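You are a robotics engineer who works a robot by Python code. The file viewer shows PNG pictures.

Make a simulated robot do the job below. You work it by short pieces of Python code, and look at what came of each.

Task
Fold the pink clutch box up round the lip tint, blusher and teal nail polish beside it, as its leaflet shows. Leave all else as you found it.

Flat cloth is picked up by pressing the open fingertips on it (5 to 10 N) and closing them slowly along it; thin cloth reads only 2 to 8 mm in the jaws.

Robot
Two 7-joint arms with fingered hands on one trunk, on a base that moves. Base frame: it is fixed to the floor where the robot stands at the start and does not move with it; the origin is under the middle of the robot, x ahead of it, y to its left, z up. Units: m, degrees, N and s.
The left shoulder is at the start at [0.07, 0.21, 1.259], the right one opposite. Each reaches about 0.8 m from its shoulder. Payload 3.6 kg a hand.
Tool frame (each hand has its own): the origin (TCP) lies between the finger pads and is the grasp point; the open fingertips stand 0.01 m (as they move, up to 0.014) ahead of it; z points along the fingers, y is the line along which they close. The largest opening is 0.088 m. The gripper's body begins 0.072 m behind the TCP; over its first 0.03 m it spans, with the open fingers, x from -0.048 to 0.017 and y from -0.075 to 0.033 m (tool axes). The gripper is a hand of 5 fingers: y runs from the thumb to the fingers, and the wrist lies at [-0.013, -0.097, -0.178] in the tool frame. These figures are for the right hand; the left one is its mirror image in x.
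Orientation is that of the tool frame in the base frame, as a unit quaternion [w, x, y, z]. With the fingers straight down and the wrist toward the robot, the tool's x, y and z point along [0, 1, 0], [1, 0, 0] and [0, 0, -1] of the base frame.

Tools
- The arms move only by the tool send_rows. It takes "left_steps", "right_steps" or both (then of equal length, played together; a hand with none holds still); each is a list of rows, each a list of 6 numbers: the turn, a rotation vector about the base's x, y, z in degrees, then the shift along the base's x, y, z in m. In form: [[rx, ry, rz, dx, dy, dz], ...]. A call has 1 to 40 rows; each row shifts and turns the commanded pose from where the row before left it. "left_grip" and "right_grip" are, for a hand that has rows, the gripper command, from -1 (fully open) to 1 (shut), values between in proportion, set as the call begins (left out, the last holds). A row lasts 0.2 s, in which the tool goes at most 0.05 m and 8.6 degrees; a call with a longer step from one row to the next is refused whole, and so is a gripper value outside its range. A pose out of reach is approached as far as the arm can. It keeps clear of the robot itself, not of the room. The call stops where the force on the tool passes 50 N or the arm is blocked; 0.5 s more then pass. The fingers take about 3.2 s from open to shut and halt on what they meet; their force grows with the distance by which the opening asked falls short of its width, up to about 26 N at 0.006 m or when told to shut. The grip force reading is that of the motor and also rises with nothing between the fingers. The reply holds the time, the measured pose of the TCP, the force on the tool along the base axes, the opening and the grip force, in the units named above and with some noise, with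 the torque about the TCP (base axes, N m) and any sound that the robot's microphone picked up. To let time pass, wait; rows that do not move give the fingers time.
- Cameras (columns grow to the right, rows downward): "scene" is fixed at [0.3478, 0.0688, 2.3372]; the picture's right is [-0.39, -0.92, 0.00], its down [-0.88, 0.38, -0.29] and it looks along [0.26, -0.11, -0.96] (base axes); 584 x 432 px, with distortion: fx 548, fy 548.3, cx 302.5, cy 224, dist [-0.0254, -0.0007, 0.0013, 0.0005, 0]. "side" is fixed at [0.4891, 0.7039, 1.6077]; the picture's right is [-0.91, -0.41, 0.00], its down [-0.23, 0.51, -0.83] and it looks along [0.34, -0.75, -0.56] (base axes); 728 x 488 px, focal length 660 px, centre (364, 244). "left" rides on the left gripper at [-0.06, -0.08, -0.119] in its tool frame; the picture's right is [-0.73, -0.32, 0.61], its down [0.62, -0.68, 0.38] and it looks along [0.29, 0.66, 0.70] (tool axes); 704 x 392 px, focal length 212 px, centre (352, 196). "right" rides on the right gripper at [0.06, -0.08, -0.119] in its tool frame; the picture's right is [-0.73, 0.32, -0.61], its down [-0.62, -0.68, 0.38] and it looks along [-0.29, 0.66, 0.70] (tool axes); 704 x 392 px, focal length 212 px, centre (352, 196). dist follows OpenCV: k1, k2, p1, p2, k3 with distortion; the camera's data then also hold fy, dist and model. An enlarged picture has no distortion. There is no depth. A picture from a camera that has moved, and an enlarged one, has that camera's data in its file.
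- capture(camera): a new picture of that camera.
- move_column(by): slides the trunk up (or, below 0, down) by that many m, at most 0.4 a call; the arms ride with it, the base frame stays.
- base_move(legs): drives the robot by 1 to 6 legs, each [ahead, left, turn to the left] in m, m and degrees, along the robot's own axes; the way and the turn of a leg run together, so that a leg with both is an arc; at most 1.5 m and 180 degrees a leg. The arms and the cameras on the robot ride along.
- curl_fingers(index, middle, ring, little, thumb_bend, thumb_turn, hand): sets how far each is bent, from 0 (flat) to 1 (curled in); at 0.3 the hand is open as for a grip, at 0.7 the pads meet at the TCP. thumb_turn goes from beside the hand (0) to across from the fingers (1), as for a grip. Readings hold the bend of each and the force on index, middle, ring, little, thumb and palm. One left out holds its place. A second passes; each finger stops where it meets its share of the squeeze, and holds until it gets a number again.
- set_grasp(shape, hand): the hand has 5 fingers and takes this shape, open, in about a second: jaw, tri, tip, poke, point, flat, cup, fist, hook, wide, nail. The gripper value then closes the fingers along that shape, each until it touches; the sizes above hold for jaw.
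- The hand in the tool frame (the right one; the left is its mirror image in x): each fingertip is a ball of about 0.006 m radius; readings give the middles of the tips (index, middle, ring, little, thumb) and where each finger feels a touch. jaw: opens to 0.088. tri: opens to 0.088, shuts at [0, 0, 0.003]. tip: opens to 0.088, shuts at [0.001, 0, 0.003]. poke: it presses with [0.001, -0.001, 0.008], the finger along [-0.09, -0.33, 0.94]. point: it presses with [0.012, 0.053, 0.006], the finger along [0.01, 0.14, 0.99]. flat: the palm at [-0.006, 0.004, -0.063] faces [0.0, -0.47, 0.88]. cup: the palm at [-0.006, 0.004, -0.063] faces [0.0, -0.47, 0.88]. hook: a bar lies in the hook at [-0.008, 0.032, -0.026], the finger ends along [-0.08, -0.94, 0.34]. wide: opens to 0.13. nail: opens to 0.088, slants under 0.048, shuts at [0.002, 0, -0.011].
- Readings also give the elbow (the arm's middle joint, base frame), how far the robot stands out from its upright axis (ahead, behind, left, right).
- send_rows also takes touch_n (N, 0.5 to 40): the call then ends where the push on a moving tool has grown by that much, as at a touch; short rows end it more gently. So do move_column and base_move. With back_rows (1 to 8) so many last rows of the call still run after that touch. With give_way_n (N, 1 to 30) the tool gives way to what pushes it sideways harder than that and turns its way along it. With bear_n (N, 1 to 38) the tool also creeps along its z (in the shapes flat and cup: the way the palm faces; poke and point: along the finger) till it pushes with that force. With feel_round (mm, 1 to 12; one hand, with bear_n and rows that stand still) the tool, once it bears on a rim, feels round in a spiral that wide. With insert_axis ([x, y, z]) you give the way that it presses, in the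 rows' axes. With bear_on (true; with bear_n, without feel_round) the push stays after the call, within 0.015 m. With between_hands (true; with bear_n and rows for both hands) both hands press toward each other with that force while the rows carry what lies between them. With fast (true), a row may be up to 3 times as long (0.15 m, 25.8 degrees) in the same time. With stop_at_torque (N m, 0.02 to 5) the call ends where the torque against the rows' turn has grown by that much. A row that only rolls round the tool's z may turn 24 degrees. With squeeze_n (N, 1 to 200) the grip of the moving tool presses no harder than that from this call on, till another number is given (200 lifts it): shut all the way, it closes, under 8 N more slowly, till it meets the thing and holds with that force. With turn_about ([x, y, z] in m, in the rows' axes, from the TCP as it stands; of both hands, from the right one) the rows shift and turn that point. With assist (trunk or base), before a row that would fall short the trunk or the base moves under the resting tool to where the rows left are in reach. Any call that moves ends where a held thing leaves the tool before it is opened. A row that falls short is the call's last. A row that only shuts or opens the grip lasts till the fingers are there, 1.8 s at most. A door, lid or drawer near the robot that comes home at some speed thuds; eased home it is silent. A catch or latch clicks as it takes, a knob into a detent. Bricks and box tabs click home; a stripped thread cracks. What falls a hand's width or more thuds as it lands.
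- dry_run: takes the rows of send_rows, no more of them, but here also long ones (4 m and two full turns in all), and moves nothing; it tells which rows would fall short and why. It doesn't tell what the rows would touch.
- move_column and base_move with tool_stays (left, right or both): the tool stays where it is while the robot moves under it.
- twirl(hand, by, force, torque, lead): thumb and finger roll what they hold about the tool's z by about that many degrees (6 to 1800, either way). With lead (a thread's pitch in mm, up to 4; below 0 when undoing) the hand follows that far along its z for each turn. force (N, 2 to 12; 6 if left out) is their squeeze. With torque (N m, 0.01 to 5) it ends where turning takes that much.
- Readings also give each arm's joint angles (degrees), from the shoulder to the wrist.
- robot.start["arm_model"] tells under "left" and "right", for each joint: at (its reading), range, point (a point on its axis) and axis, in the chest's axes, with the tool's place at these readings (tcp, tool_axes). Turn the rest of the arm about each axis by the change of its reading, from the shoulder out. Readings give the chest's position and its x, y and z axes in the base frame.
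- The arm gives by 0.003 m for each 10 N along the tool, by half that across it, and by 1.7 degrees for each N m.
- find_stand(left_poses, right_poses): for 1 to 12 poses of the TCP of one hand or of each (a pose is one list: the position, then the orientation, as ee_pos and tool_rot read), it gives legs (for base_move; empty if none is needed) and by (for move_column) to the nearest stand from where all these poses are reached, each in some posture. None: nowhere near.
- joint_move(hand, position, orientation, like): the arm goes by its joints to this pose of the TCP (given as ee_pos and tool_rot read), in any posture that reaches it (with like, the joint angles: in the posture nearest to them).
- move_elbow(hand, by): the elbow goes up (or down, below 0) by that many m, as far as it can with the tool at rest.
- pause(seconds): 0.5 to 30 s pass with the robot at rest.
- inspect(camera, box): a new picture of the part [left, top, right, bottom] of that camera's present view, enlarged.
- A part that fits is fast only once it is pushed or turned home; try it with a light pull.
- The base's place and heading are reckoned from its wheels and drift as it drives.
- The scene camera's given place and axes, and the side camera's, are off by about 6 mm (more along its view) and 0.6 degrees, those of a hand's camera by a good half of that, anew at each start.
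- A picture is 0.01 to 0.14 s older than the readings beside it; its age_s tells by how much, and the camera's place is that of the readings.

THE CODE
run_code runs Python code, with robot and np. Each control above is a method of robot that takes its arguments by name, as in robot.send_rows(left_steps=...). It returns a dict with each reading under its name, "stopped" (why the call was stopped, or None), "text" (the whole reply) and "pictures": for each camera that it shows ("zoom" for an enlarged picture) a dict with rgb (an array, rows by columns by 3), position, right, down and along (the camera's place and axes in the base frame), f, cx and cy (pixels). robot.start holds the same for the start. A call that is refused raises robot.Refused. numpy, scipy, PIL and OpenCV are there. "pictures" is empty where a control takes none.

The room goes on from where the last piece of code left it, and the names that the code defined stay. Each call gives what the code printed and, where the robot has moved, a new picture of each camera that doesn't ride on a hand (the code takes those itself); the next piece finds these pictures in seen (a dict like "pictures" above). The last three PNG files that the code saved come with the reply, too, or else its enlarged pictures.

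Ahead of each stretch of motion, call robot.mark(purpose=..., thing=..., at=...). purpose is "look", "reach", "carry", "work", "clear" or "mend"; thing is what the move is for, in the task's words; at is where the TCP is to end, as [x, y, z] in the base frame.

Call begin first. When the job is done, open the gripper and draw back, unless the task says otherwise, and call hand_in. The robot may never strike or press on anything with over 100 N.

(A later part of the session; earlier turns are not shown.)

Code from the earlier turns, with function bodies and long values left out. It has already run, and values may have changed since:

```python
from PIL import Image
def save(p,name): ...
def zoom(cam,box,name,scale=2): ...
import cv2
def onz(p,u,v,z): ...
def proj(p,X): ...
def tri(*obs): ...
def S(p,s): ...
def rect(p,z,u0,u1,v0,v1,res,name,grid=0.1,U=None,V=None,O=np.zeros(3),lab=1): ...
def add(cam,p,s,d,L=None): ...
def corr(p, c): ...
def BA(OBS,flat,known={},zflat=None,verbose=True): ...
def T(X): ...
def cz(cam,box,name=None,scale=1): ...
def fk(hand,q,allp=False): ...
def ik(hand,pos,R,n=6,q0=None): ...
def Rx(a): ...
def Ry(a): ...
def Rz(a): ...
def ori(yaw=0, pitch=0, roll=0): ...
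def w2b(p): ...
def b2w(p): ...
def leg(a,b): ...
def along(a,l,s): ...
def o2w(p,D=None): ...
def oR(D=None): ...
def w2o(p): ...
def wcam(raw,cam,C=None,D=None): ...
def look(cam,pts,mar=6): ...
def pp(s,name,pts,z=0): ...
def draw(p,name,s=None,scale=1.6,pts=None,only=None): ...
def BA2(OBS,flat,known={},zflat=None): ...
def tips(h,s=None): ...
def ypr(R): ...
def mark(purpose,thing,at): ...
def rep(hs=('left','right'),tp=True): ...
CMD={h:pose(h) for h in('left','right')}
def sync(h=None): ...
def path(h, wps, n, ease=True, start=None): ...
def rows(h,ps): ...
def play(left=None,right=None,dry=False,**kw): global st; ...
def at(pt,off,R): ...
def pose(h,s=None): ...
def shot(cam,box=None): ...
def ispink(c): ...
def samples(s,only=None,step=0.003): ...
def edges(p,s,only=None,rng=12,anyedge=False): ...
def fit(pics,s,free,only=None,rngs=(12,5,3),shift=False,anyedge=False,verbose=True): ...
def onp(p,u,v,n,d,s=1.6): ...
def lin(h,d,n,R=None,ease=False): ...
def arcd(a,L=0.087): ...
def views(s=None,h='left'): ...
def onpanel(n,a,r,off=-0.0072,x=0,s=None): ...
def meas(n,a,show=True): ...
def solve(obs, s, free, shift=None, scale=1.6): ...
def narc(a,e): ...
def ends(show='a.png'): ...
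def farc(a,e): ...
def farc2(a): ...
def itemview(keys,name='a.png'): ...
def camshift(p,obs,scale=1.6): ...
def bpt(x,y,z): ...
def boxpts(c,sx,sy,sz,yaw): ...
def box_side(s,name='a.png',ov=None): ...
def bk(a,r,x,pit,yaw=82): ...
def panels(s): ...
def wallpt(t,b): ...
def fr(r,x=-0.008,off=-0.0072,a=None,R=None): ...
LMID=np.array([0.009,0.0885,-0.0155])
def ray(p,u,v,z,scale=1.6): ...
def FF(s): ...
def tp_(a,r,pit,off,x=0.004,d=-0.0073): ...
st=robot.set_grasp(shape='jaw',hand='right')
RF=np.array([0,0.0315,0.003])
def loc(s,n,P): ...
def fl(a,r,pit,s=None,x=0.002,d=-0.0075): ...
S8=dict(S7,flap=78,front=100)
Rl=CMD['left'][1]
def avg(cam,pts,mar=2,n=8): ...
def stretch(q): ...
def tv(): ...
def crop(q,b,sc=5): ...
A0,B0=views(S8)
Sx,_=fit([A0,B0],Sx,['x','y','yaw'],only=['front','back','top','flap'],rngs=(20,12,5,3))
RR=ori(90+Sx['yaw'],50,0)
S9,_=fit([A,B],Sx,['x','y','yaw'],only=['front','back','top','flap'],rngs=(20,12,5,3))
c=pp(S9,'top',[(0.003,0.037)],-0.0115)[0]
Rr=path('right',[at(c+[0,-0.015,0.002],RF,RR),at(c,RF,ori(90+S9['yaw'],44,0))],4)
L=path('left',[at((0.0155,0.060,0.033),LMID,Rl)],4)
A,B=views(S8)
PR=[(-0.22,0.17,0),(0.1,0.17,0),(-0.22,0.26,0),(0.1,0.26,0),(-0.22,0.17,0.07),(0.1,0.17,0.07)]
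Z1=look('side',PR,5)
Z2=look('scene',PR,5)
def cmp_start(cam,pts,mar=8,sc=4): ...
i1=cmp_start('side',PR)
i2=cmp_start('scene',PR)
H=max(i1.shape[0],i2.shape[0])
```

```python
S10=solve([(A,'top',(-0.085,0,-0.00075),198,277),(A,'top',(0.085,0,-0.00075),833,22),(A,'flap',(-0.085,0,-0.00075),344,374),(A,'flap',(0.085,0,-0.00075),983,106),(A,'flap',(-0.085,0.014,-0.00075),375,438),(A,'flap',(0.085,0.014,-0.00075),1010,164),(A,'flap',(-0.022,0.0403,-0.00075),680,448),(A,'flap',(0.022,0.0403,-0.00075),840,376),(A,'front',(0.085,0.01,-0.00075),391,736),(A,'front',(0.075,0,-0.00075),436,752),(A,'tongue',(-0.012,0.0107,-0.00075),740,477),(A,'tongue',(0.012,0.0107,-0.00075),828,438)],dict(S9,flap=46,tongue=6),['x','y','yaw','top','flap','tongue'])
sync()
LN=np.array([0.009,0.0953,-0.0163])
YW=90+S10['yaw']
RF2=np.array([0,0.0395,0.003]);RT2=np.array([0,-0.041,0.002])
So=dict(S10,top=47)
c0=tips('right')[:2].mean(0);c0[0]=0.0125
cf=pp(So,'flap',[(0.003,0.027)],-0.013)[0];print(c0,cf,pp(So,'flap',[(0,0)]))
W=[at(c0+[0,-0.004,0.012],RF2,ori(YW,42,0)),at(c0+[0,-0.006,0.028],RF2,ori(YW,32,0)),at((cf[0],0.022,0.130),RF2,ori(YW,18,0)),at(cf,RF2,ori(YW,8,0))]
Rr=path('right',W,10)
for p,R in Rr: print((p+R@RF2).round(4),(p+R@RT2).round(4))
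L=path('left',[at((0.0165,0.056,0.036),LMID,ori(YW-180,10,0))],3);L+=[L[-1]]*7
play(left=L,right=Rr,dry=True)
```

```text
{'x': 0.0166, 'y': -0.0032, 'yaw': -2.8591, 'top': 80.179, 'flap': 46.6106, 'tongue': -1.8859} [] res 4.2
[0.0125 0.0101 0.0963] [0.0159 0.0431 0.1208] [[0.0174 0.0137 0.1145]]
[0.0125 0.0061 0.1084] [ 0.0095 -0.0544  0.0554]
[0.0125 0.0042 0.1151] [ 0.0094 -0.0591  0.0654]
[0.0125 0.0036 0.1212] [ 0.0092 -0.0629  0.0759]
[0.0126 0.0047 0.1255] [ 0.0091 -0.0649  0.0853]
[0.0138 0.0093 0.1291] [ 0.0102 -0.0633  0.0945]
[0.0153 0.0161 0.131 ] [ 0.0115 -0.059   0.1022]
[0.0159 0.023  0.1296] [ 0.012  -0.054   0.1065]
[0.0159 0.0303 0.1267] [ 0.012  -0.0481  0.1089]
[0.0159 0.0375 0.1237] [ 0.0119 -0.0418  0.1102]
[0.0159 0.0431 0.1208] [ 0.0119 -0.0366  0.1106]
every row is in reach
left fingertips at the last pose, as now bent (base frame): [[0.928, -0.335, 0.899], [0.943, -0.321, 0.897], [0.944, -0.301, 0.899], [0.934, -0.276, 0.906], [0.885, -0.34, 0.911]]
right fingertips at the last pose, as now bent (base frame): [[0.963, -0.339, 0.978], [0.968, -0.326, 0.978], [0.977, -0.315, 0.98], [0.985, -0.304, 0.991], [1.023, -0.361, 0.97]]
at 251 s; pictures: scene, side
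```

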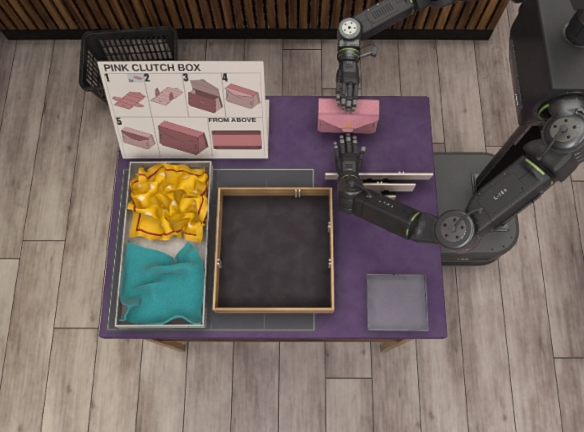

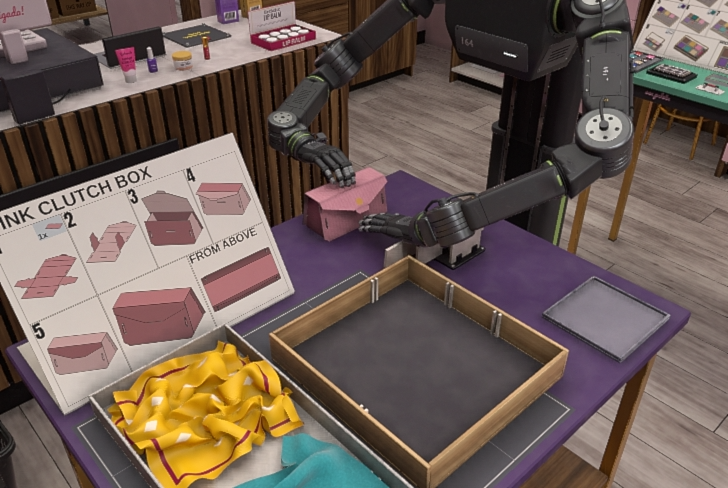

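```python
mark('mend','pink clutch box flap',Rr[-1][0])
play(left=L,right=Rr,right_grip=-0.545,squeeze_n=200);rep();print(st['right_fingertips'])
A,B=views(So);S11,_=fit([A,B],So,['x','y','yaw','top','flap','back','front'],only=['front','back','top','flap'],rngs=(25,12,5,3))
draw(A,'a.png',S11,pts=np.vstack([tips('right'),tips('left')]));draw(B,'b.png',S11,pts=tips('right'))
Z3=look('left',pp(S11,'front',[(0.09,0.0),(-0.09,0.12),(0.09,0.12),(-0.09,-0.0)]),5);draw(Z3,'c.png')
```

```text
t 254.6 stopped: None []
["left joints allow a turn about the tool's z of: [50.0, -30.0]", "right joints allow a turn about the tool's z of: [200.0, -60.0]"]
left [0.0129 0.1418 0.0052] [-93.1  10.6   0. ] F [ 0.9 -0.2  0.5] w 0.0 g 0.1 ff [0.0, 0.0, 0.0, 0.0, 0.0, 0.1] q [ 61.  39. -87.  74. -57.  50.  98.] []
  tips [[-0.6, 66.6, 39.4], [17.5, 57.0, 37.9], [36.0, 63.4, 40.5], [54.9, 82.9, 47.8], [-24.0, 104.7, 52.3]]
right [0.0151 0.0015 0.1179] [87.1  7.8  0.3] F [-0.1 -0.3 -0.6] w 0.0664 g 0.1 ff [0.0, 0.0, 0.0, 0.0, 0.0, 0.1] q [ 63.  36. -72.  90.  98. -56. -45.] []
  tips [[12.7, 42.2, 120.8], [25.8, 40.6, 119.7], [40.4, 40.2, 122.8], [53.0, 38.3, 135.9], [13.1, -38.6, 110.2]]
[[0.0045, 0.0406, 0.0027], [-0.0087, 0.0395, 0.0036], [-0.0233, 0.0403, 0.0005], [-0.0359, 0.0408, -0.0127], [-0.0001, -0.0408, 0.0022]]
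n [234, 170] med 0.58 {'x': 0.0157, 'y': -0.0044, 'yaw': -2.7923, 'top': 50.4898, 'flap': 43.4333, 'back': 98.9374, 'front': 100.7188} shift []
at 255 s; pictures: scene, side, a.png, b.png, c.png
```

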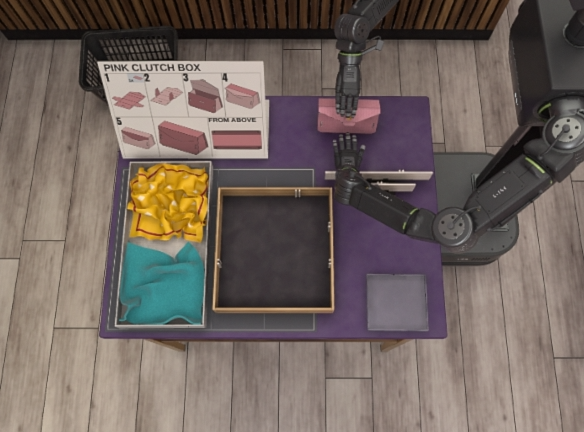

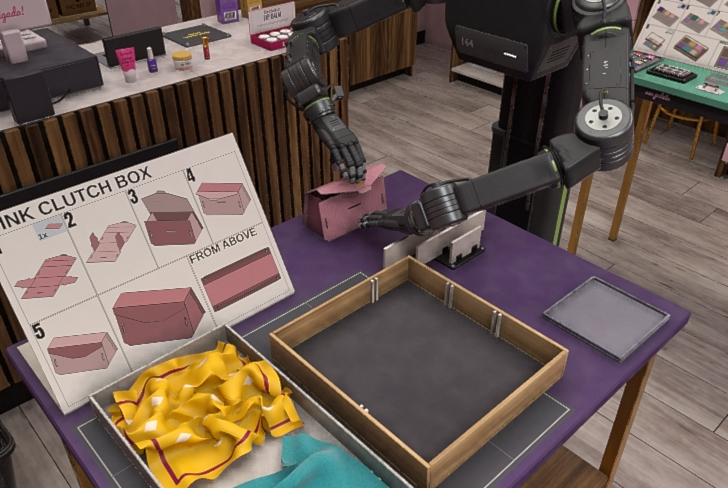

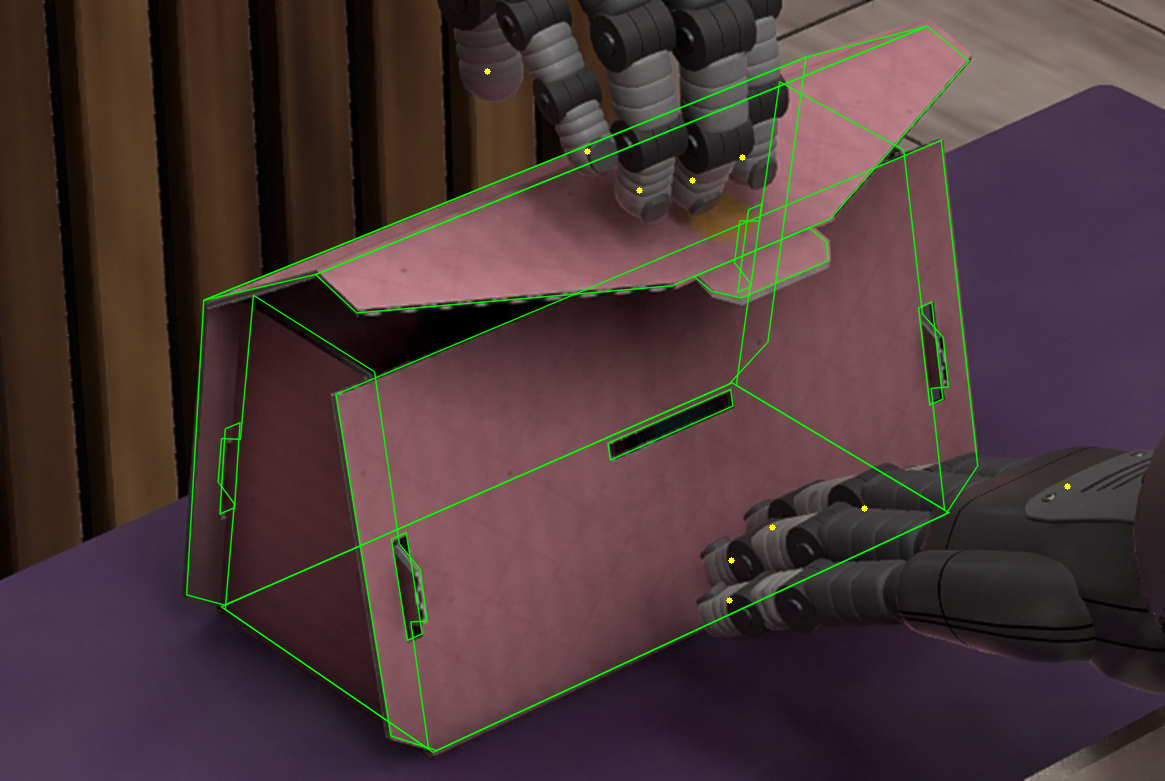

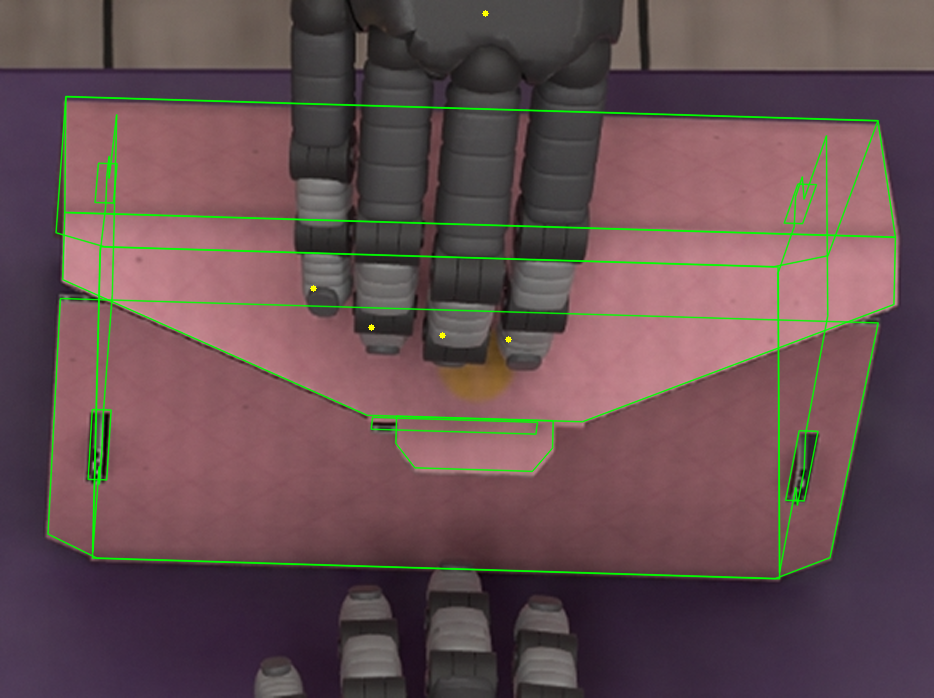

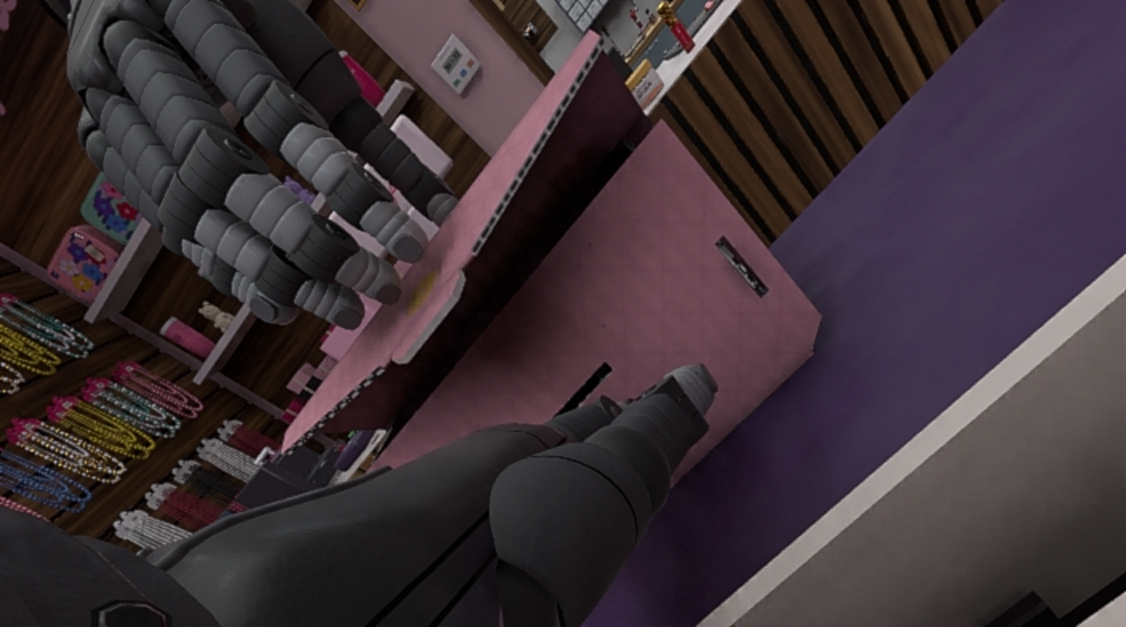

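```python
sync('left')
RF2=np.array([0,0.040,0.003])
SB=dict(S11,front=100,back=99.5,tongue=0)
def rf(t,f,r,pit,d=-0.0072,off=None): return at(pp(dict(SB,top=t,flap=f),'flap',[(0.002,r)],d)[0],RF2 if off is None else off,ori(YW,pit,0))
W=[rf(50,43.4,0.0275,7.5),rf(60,45,0.0266,6),rf(70,48,0.0256,5),rf(80.5,52,0.0245,4),rf(80.5,56,0.024,3.5)]
for p,R in W: print((p+R@RF2).round(4),loc(SB,'back',p+R@RT2).round(4))
Rr=path('right',W,8)
mark('work','pink clutch box flap',Rr[-1][0])
play(right=Rr);rep();print(st['right_fingertips'])
So=dict(SB,top=80,flap=54)
A,B=views(So);S12,_=fit([A,B],So,['x','y','yaw','top','flap','back'],only=['front','back','top','flap'],rngs=(25,12,5,3))
draw(A,'a.png',S12,pts=np.vstack([tips('right'),tips('left')]));draw(B,'b.png',S12,pts=tips('right'))
Z3=look('left',pp(S11,'front',[(0.09,0.0),(-0.09,0.12),(0.09,0.12),(-0.09,-0.0)]),5);draw(Z3,'c.png')
```

```text
[0.016  0.0413 0.1138] [ 0.0021  0.1025 -0.0139]
[0.0161 0.0436 0.101 ] [ 0.0021  0.0924 -0.0101]
[0.0161 0.0433 0.0877] [ 0.0021  0.0806 -0.0085]
[0.0159 0.0402 0.0741] [ 0.0021  0.0681 -0.0097]
[0.0158 0.0388 0.0732] [ 0.0021  0.0676 -0.0111]
t 256.8 stopped: None []
["right joints allow a turn about the tool's z of: [190.0, -60.0]"]
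left [0.0127 0.142  0.0052] [-93.   10.6   0. ] F [-0.2  0.3  0. ] w 0.0 g 0.0 ff [0.1, 0.1, 0.0, 0.0, 0.0, 0.0] q [ 61.  39. -87.  74. -57.  50.  98.] []
  tips [[-0.7, 66.8, 39.4], [17.4, 57.2, 37.9], [35.9, 63.6, 40.5], [54.8, 83.1, 47.8], [-24.1, 104.8, 52.3]]
right [ 0.0158 -0.0009  0.0727] [87.1  3.4  0.4] F [-0.6  0.3  1.2] w 0.0664 g 0.1 ff [0.5, 0.8, 0.0, 0.0, 0.0, 0.0] q [ 61.  33. -75.  86.  94. -56. -46.] [('right_touch', [[0.0055, 0.0358, 0.005], [-0.0089, 0.0358, 0.0048], None, None, None])]
  tips [[13.4, 39.9, 72.5], [26.5, 38.2, 71.4], [41.1, 38.1, 74.4], [53.8, 37.2, 87.6], [13.8, -41.5, 68.1]]
[[0.0045, 0.0406, 0.0027], [-0.0087, 0.0395, 0.0036], [-0.0233, 0.0403, 0.0005], [-0.0359, 0.0408, -0.0127], [-0.0001, -0.0408, 0.0022]]
n [150, 160] med 0.58 {'x': 0.016, 'y': -0.0053, 'yaw': -3.0032, 'top': 84.2528, 'flap': 50.7858, 'back': 99.0146} shift []
at 257 s; pictures: scene, side, a.png, b.png, c.png
```

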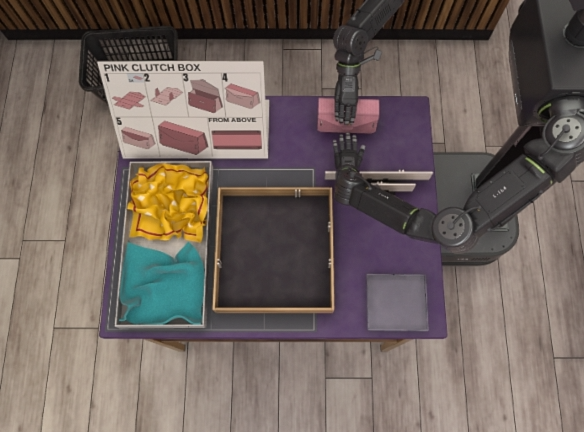

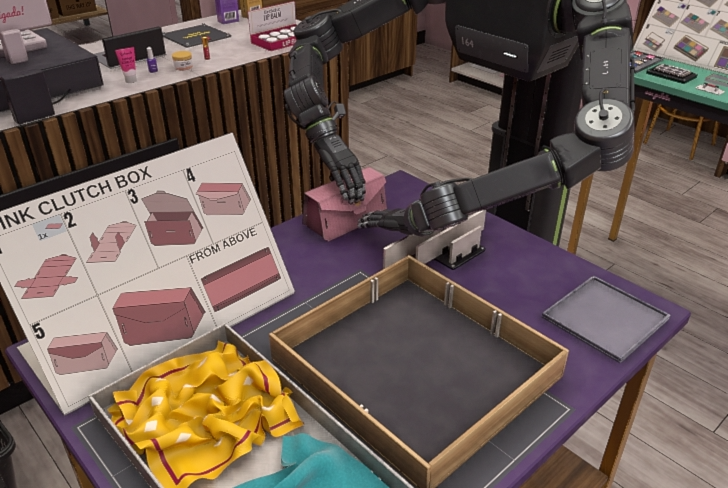

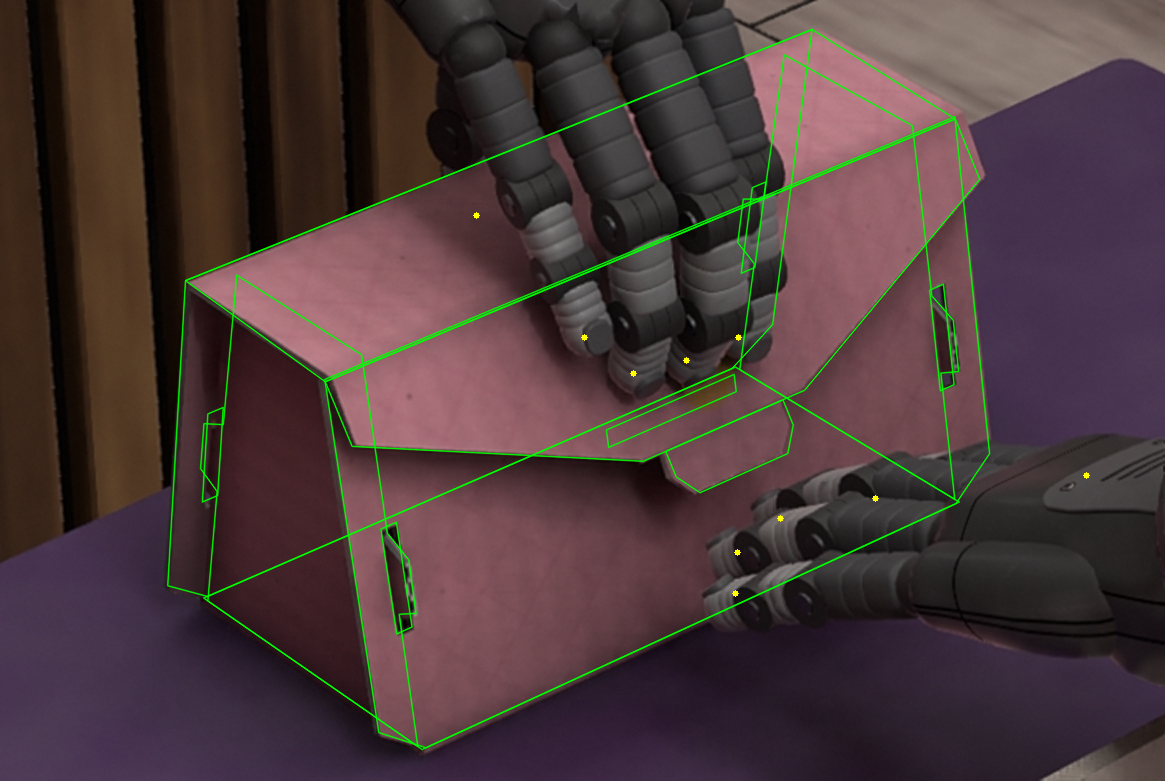

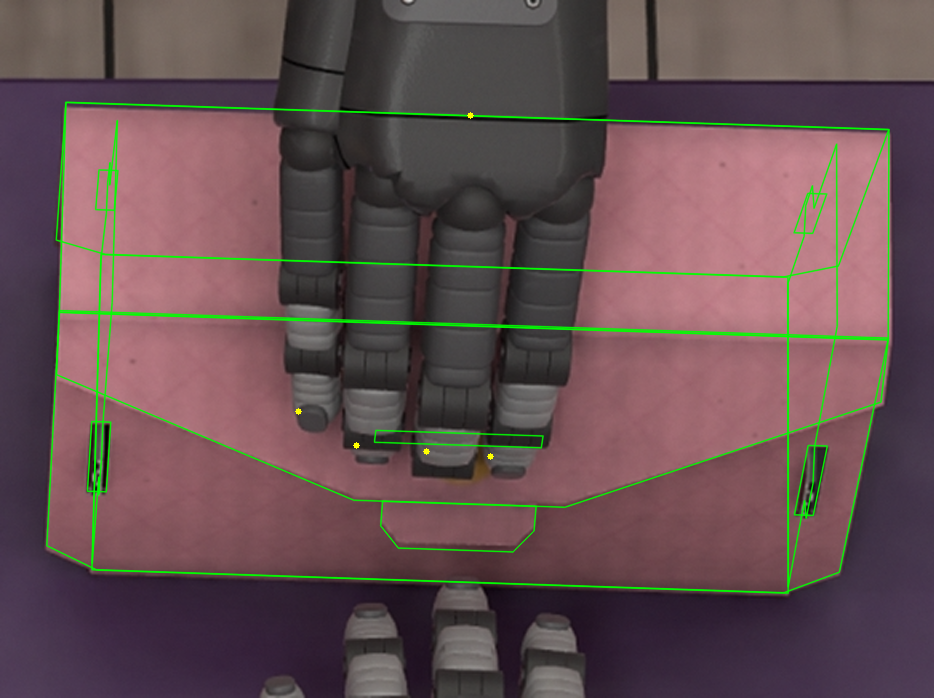

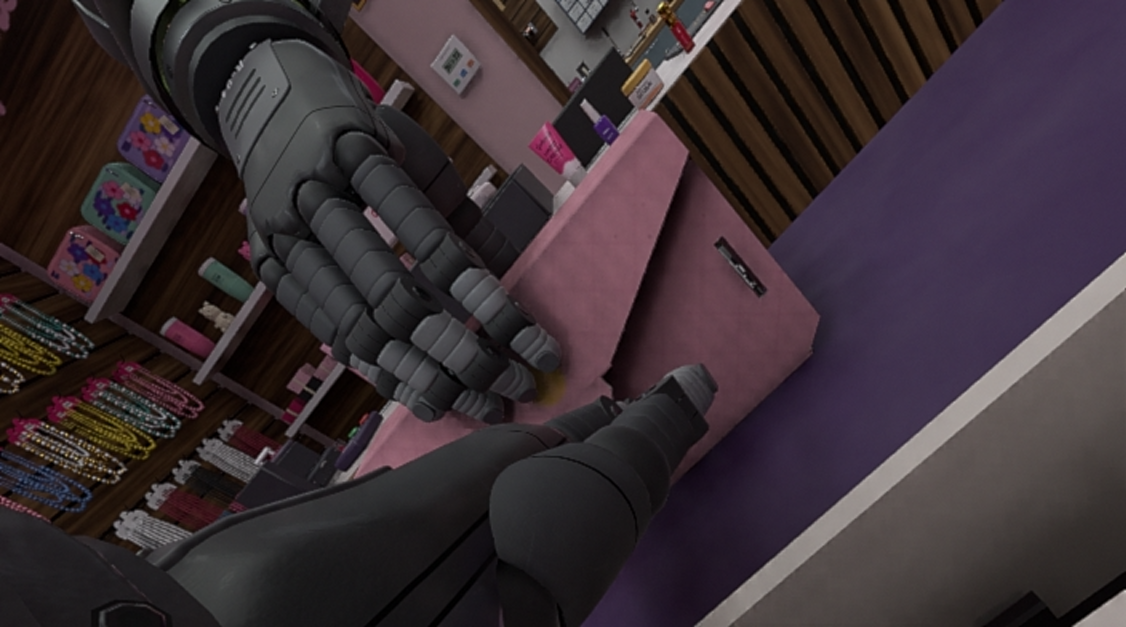

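```python
RN=ori(YW-180,14,0)
L=path('left',[at((0.018,0.0515,0.047),LN,RN)],3)
Rr=lin('right',(0,0,-0.0015),3)
mark('reach','pink clutch box flap tongue',L[-1][0])
play(left=L,right=Rr,right_grip=-0.38);rep();print(st['right_fingertips'])
PS=pp(dict(SB,top=80,flap=68),'flap',[(-0.035,0.02),(0.02,0.06),(-0.035,0.06),(0.02,0.02)]);PC=pp(dict(SB,top=80,flap=68),'flap',[(-0.03,0.025),(0.03,0.055),(-0.03,0.055),(0.03,0.025)])
def tv(pts=None):
    Z1=avg('side',PS,n=4);draw(stretch(Z1),'a.png',pts=pts);Z2=avg('scene',PC,n=4);draw(stretch(Z2),'b.png',pts=pts)
    Z3=avg('left',pp(dict(SB,top=80,flap=68),'flap',[(0.04,0.02),(-0.02,0.06),(0.04,0.06),(-0.02,0.02)]),n=4);draw(stretch(Z3),'c.png');return Z1,Z2
def nail(): p,R=pose('left');return tips('left')[1]+R@(LN-LMID)
slot=pp(S11,'front',[(0.0175,0.0475),(0.0175,0.0515),(-0.0175,0.0475),(-0.0175,0.0515)]);print(slot)
Zs,Zc=tv(np.vstack([slot,nail()]));print(nail())
```

```text
t 258.1 stopped: None [('heard', 'click')]
["left joints allow a turn about the tool's z of: [50.0, -30.0]", "right joints allow a turn about the tool's z of: [190.0, -60.0]", 'heard: click']
left [0.012  0.1394 0.0078] [-93.1  13.7  -0.1] F [ 0.4  0.1 -0.5] w 0.0 g 0.1 ff [0.1, 0.0, 0.0, 0.0, 0.1, 0.0] q [ 59.  39. -85.  73. -54.  51.  95.] []
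  tips [[-1.4, 66.2, 46.1], [16.7, 56.5, 45.0], [35.2, 63.1, 47.1], [54.2, 82.8, 53.4], [-24.7, 104.9, 56.9]]
right [ 0.0127 -0.0013  0.0712] [87.1  3.2  0.4] F [0.8 1.  1.3] w 0.0551 g 2.5 ff [2.6, 1.1, 0.3, 1.0, 4.1, 0.1] q [ 61.  33. -75.  87.  94. -56. -46.] [('right_touch', [[0.0052, 0.0302, 0.0034], [-0.0087, 0.0285, 0.0043], [-0.0233, 0.0289, 0.001], [-0.0361, 0.0277, -0.0097], [-0.0007, -0.0279, 0.0042]])]
  tips [[9.9, 33.3, 69.2], [23.4, 32.1, 70.1], [37.9, 31.3, 72.5], [50.3, 28.5, 83.2], [10.9, -33.2, 65.9]]
[[0.0045, 0.0342, 0.004], [-0.009, 0.0338, 0.003], [-0.0235, 0.0339, 0.0005], [-0.036, 0.0323, -0.0104], [0.0001, -0.0322, 0.0035]]
[[ 0.0346  0.0239  0.0474]
 [ 0.0346  0.0231  0.0514]
 [-0.0003  0.0256  0.0474]
 [-0.0004  0.0249  0.0514]]
[0.0164 0.0501 0.0474]
at 258 s; pictures: scene, side, a.png, b.png, c.png
```

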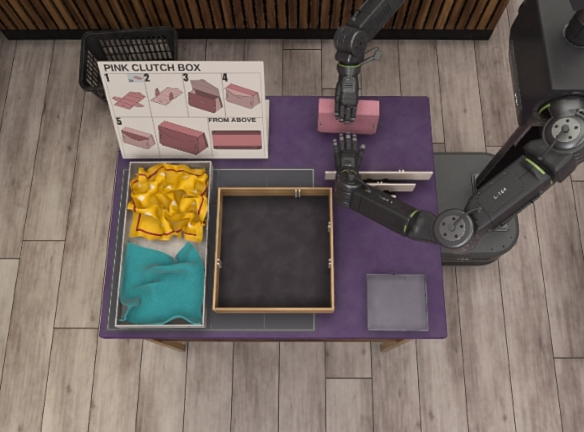

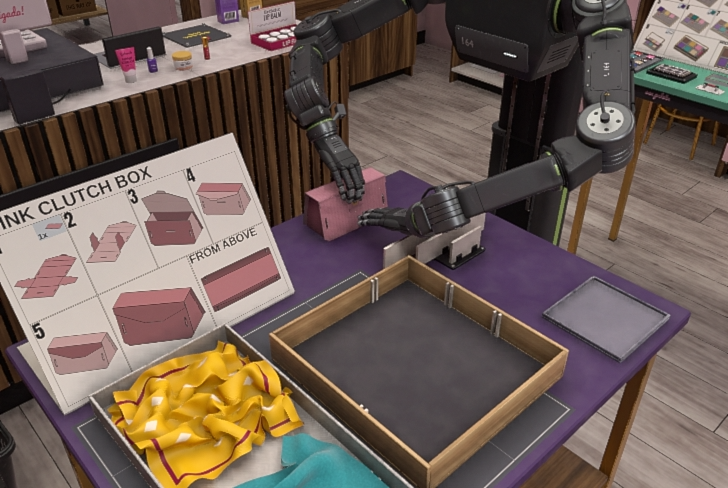

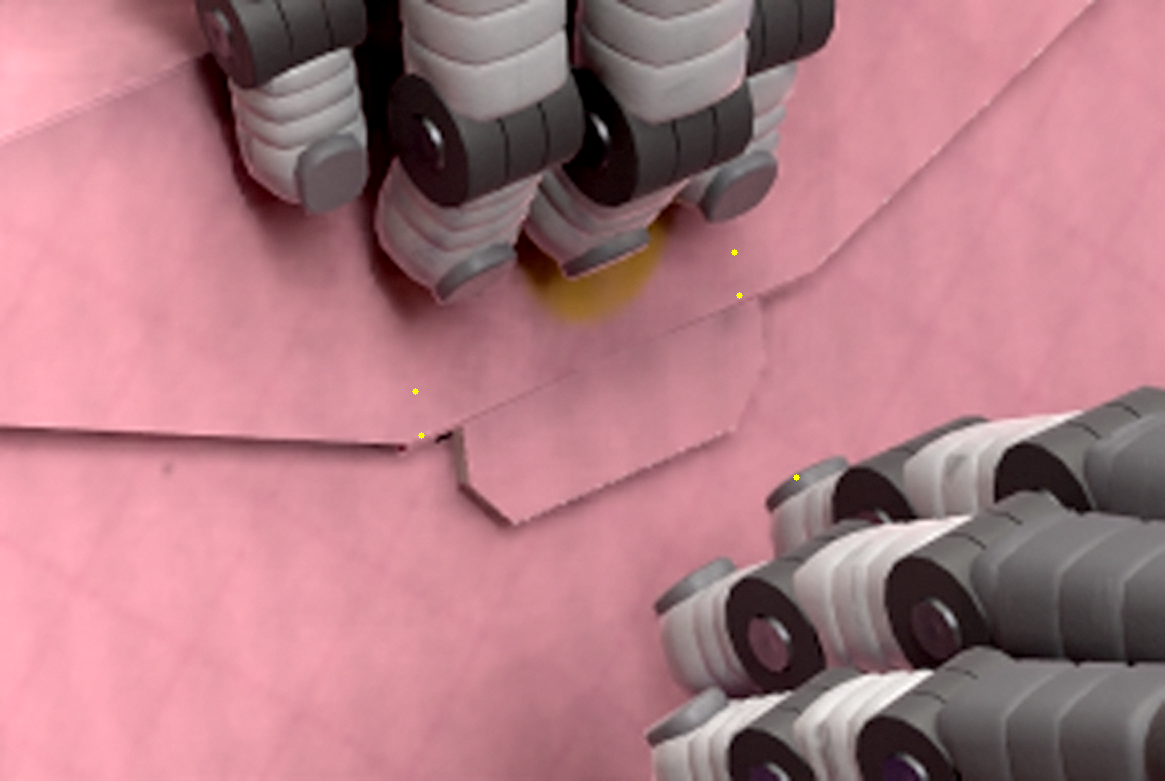

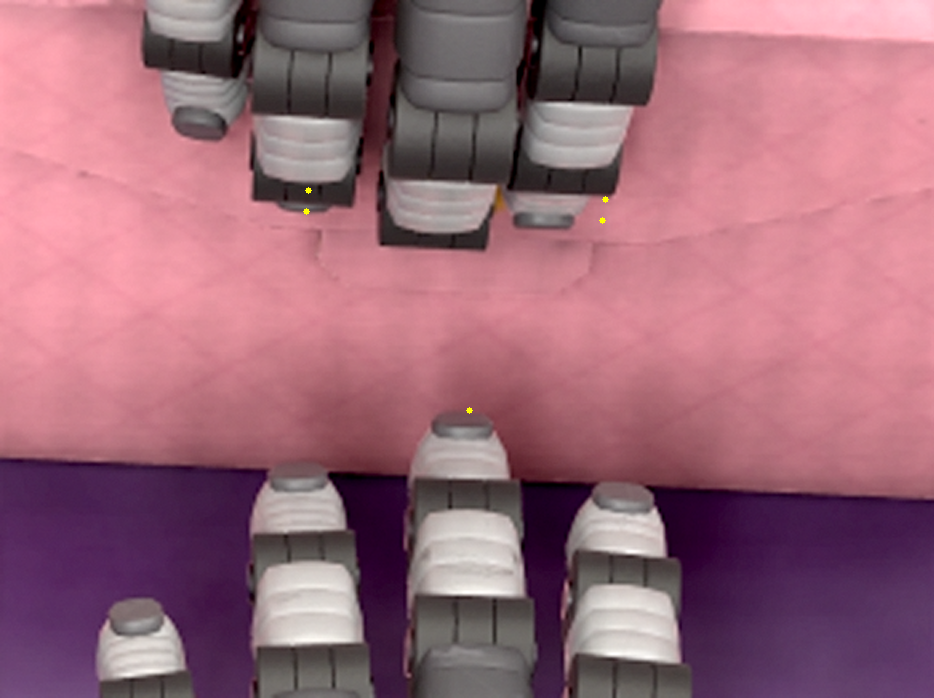

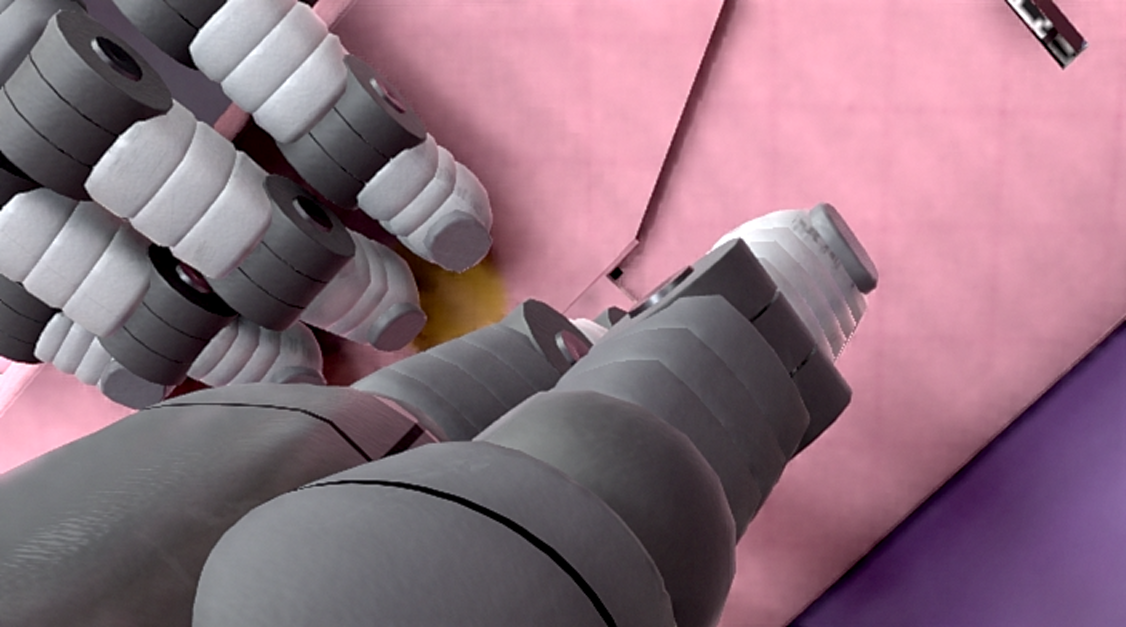

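```python
Rr=lin('right',(0,0,-0.005),3)
mark('mend','pink clutch box flap',Rr[-1][0])
play(right=Rr);rep(['right'])
play(right=lin('right',(0,0,-0.0005),2),right_grip=-0.45);rep(['right'])
Zs,Zc=tv(np.vstack([slot,nail()]));print(nail())
```

```text
t 259.1 stopped: None []
["right joints allow a turn about the tool's z of: [190.0, -60.0]"]
right [ 0.0141 -0.0006  0.0671] [87.1  3.4  0.4] F [0.2 1.8 1.8] w 0.0574 g 1.6 ff [0.9, 0.5, 0.6, 0.6, 1.0, 0.0] q [ 60.  33. -75.  86.  94. -56. -47.] [('right_touch', [[0.0053, 0.0298, 0.0042], [-0.0087, 0.0291, 0.0037], [-0.0232, 0.0285, 0.0007], [-0.0365, 0.0277, -0.0101], [0.0004, -0.0297, 0.0045]])]
  tips [[12.1, 33.8, 66.2], [24.8, 33.3, 65.9], [39.3, 32.0, 68.5], [51.7, 29.1, 79.2], [12.5, -34.4, 62.0]]
t 260.3 stopped: None []
["right joints allow a turn about the tool's z of: [190.0, -60.0]"]
right [ 0.0144 -0.0015  0.0653] [87.1  3.4  0.6] F [-0.5  0.2  0.7] w 0.0647 g 0.1 ff [0.0, 0.0, 0.1, 0.0, 0.0, 0.0] q [ 60.  33. -75.  86.  94. -56. -47.] []
  tips [[11.0, 36.1, 64.4], [25.3, 36.8, 64.4], [39.6, 35.5, 66.6], [52.3, 33.9, 78.0], [12.5, -39.1, 60.3]]
[0.0165 0.0499 0.0474]
at 260 s; pictures: scene, side, a.png, b.png, c.png
```

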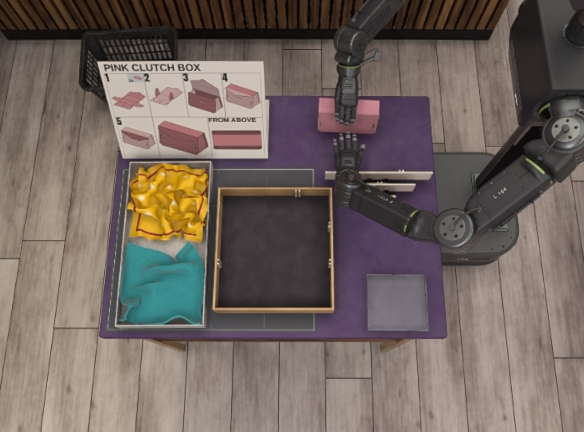

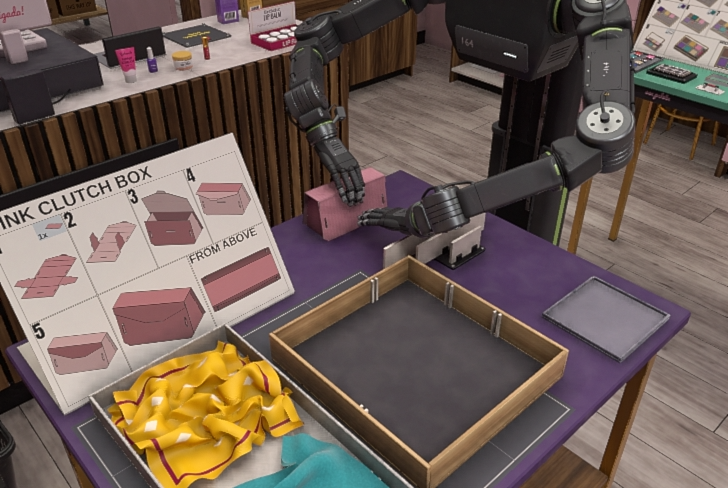

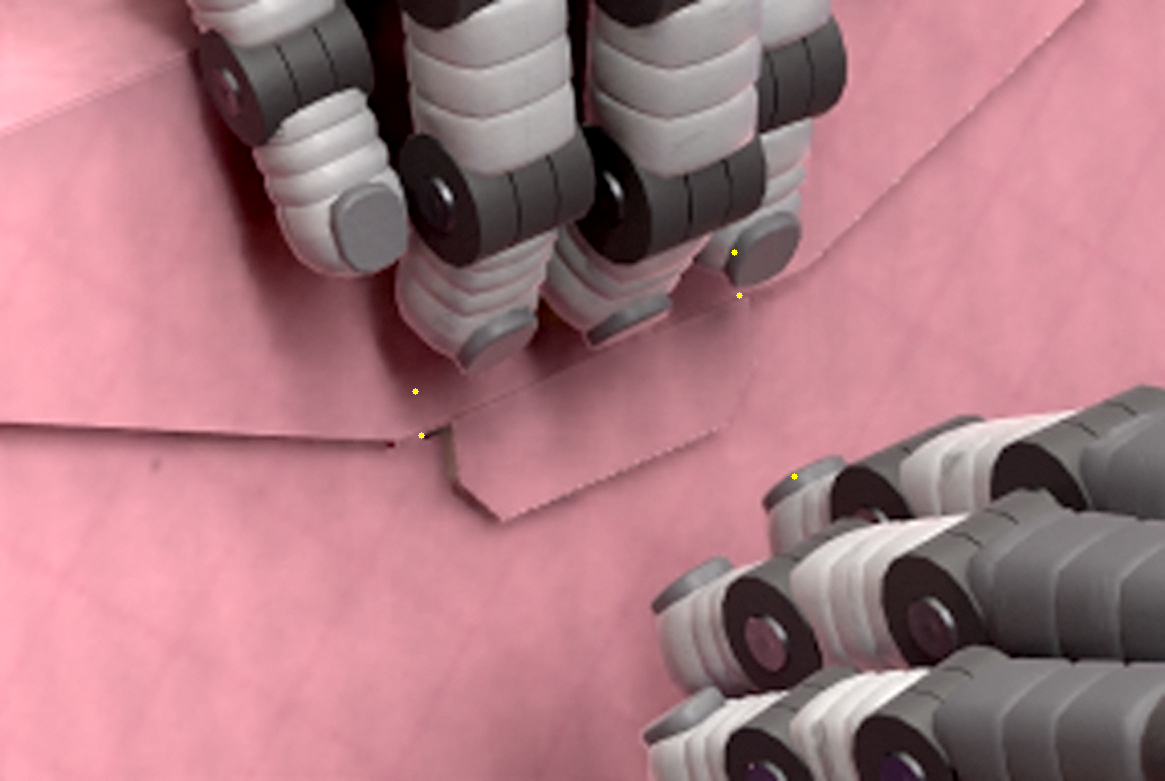

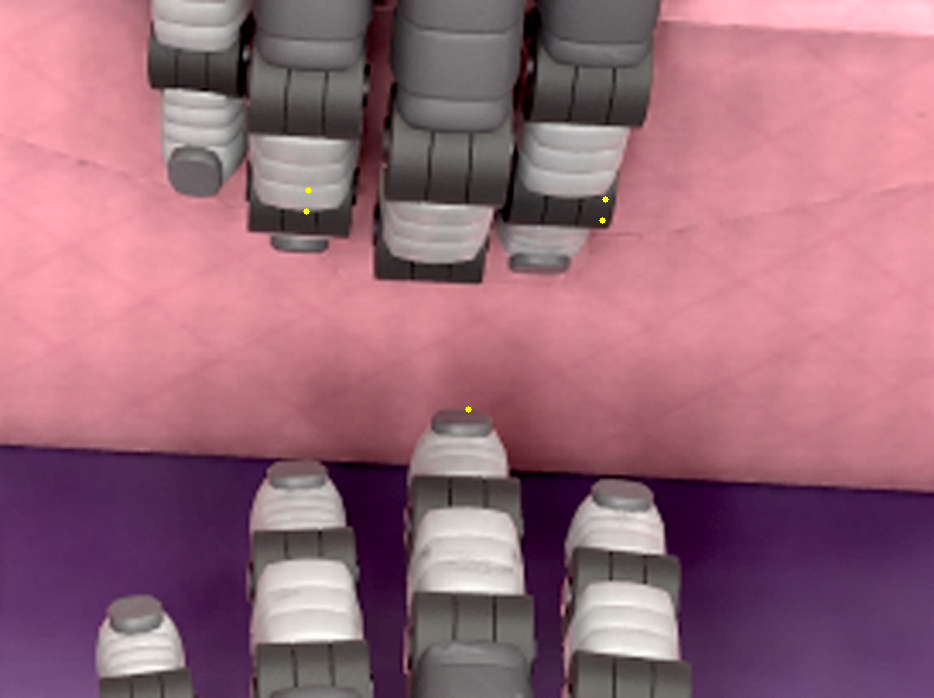

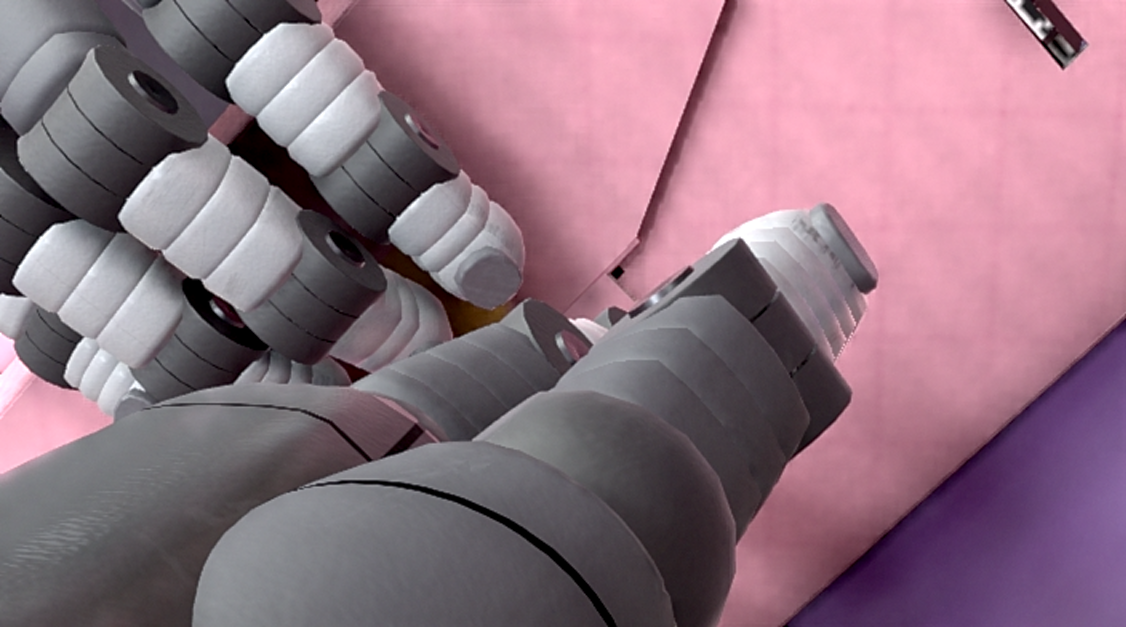

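```python
def avgb(cam,b,n=12):
    ps=[shot(cam,b) for _ in range(n)];q=dict(ps[0]);q['rgb']=np.mean([np.asarray(x['rgb'],float) for x in ps],0);return q
Q=avgb('side',[100,275,220,355]);draw(Q,'a.png')
Image.fromarray(crop(Q,(380,380,700,600),6)).save('b.png')
Q2=avgb('scene',[150,100,250,165]);draw(Q2,'c.png')
```

```text
at 260 s; pictures: a.png, b.png, c.png
```

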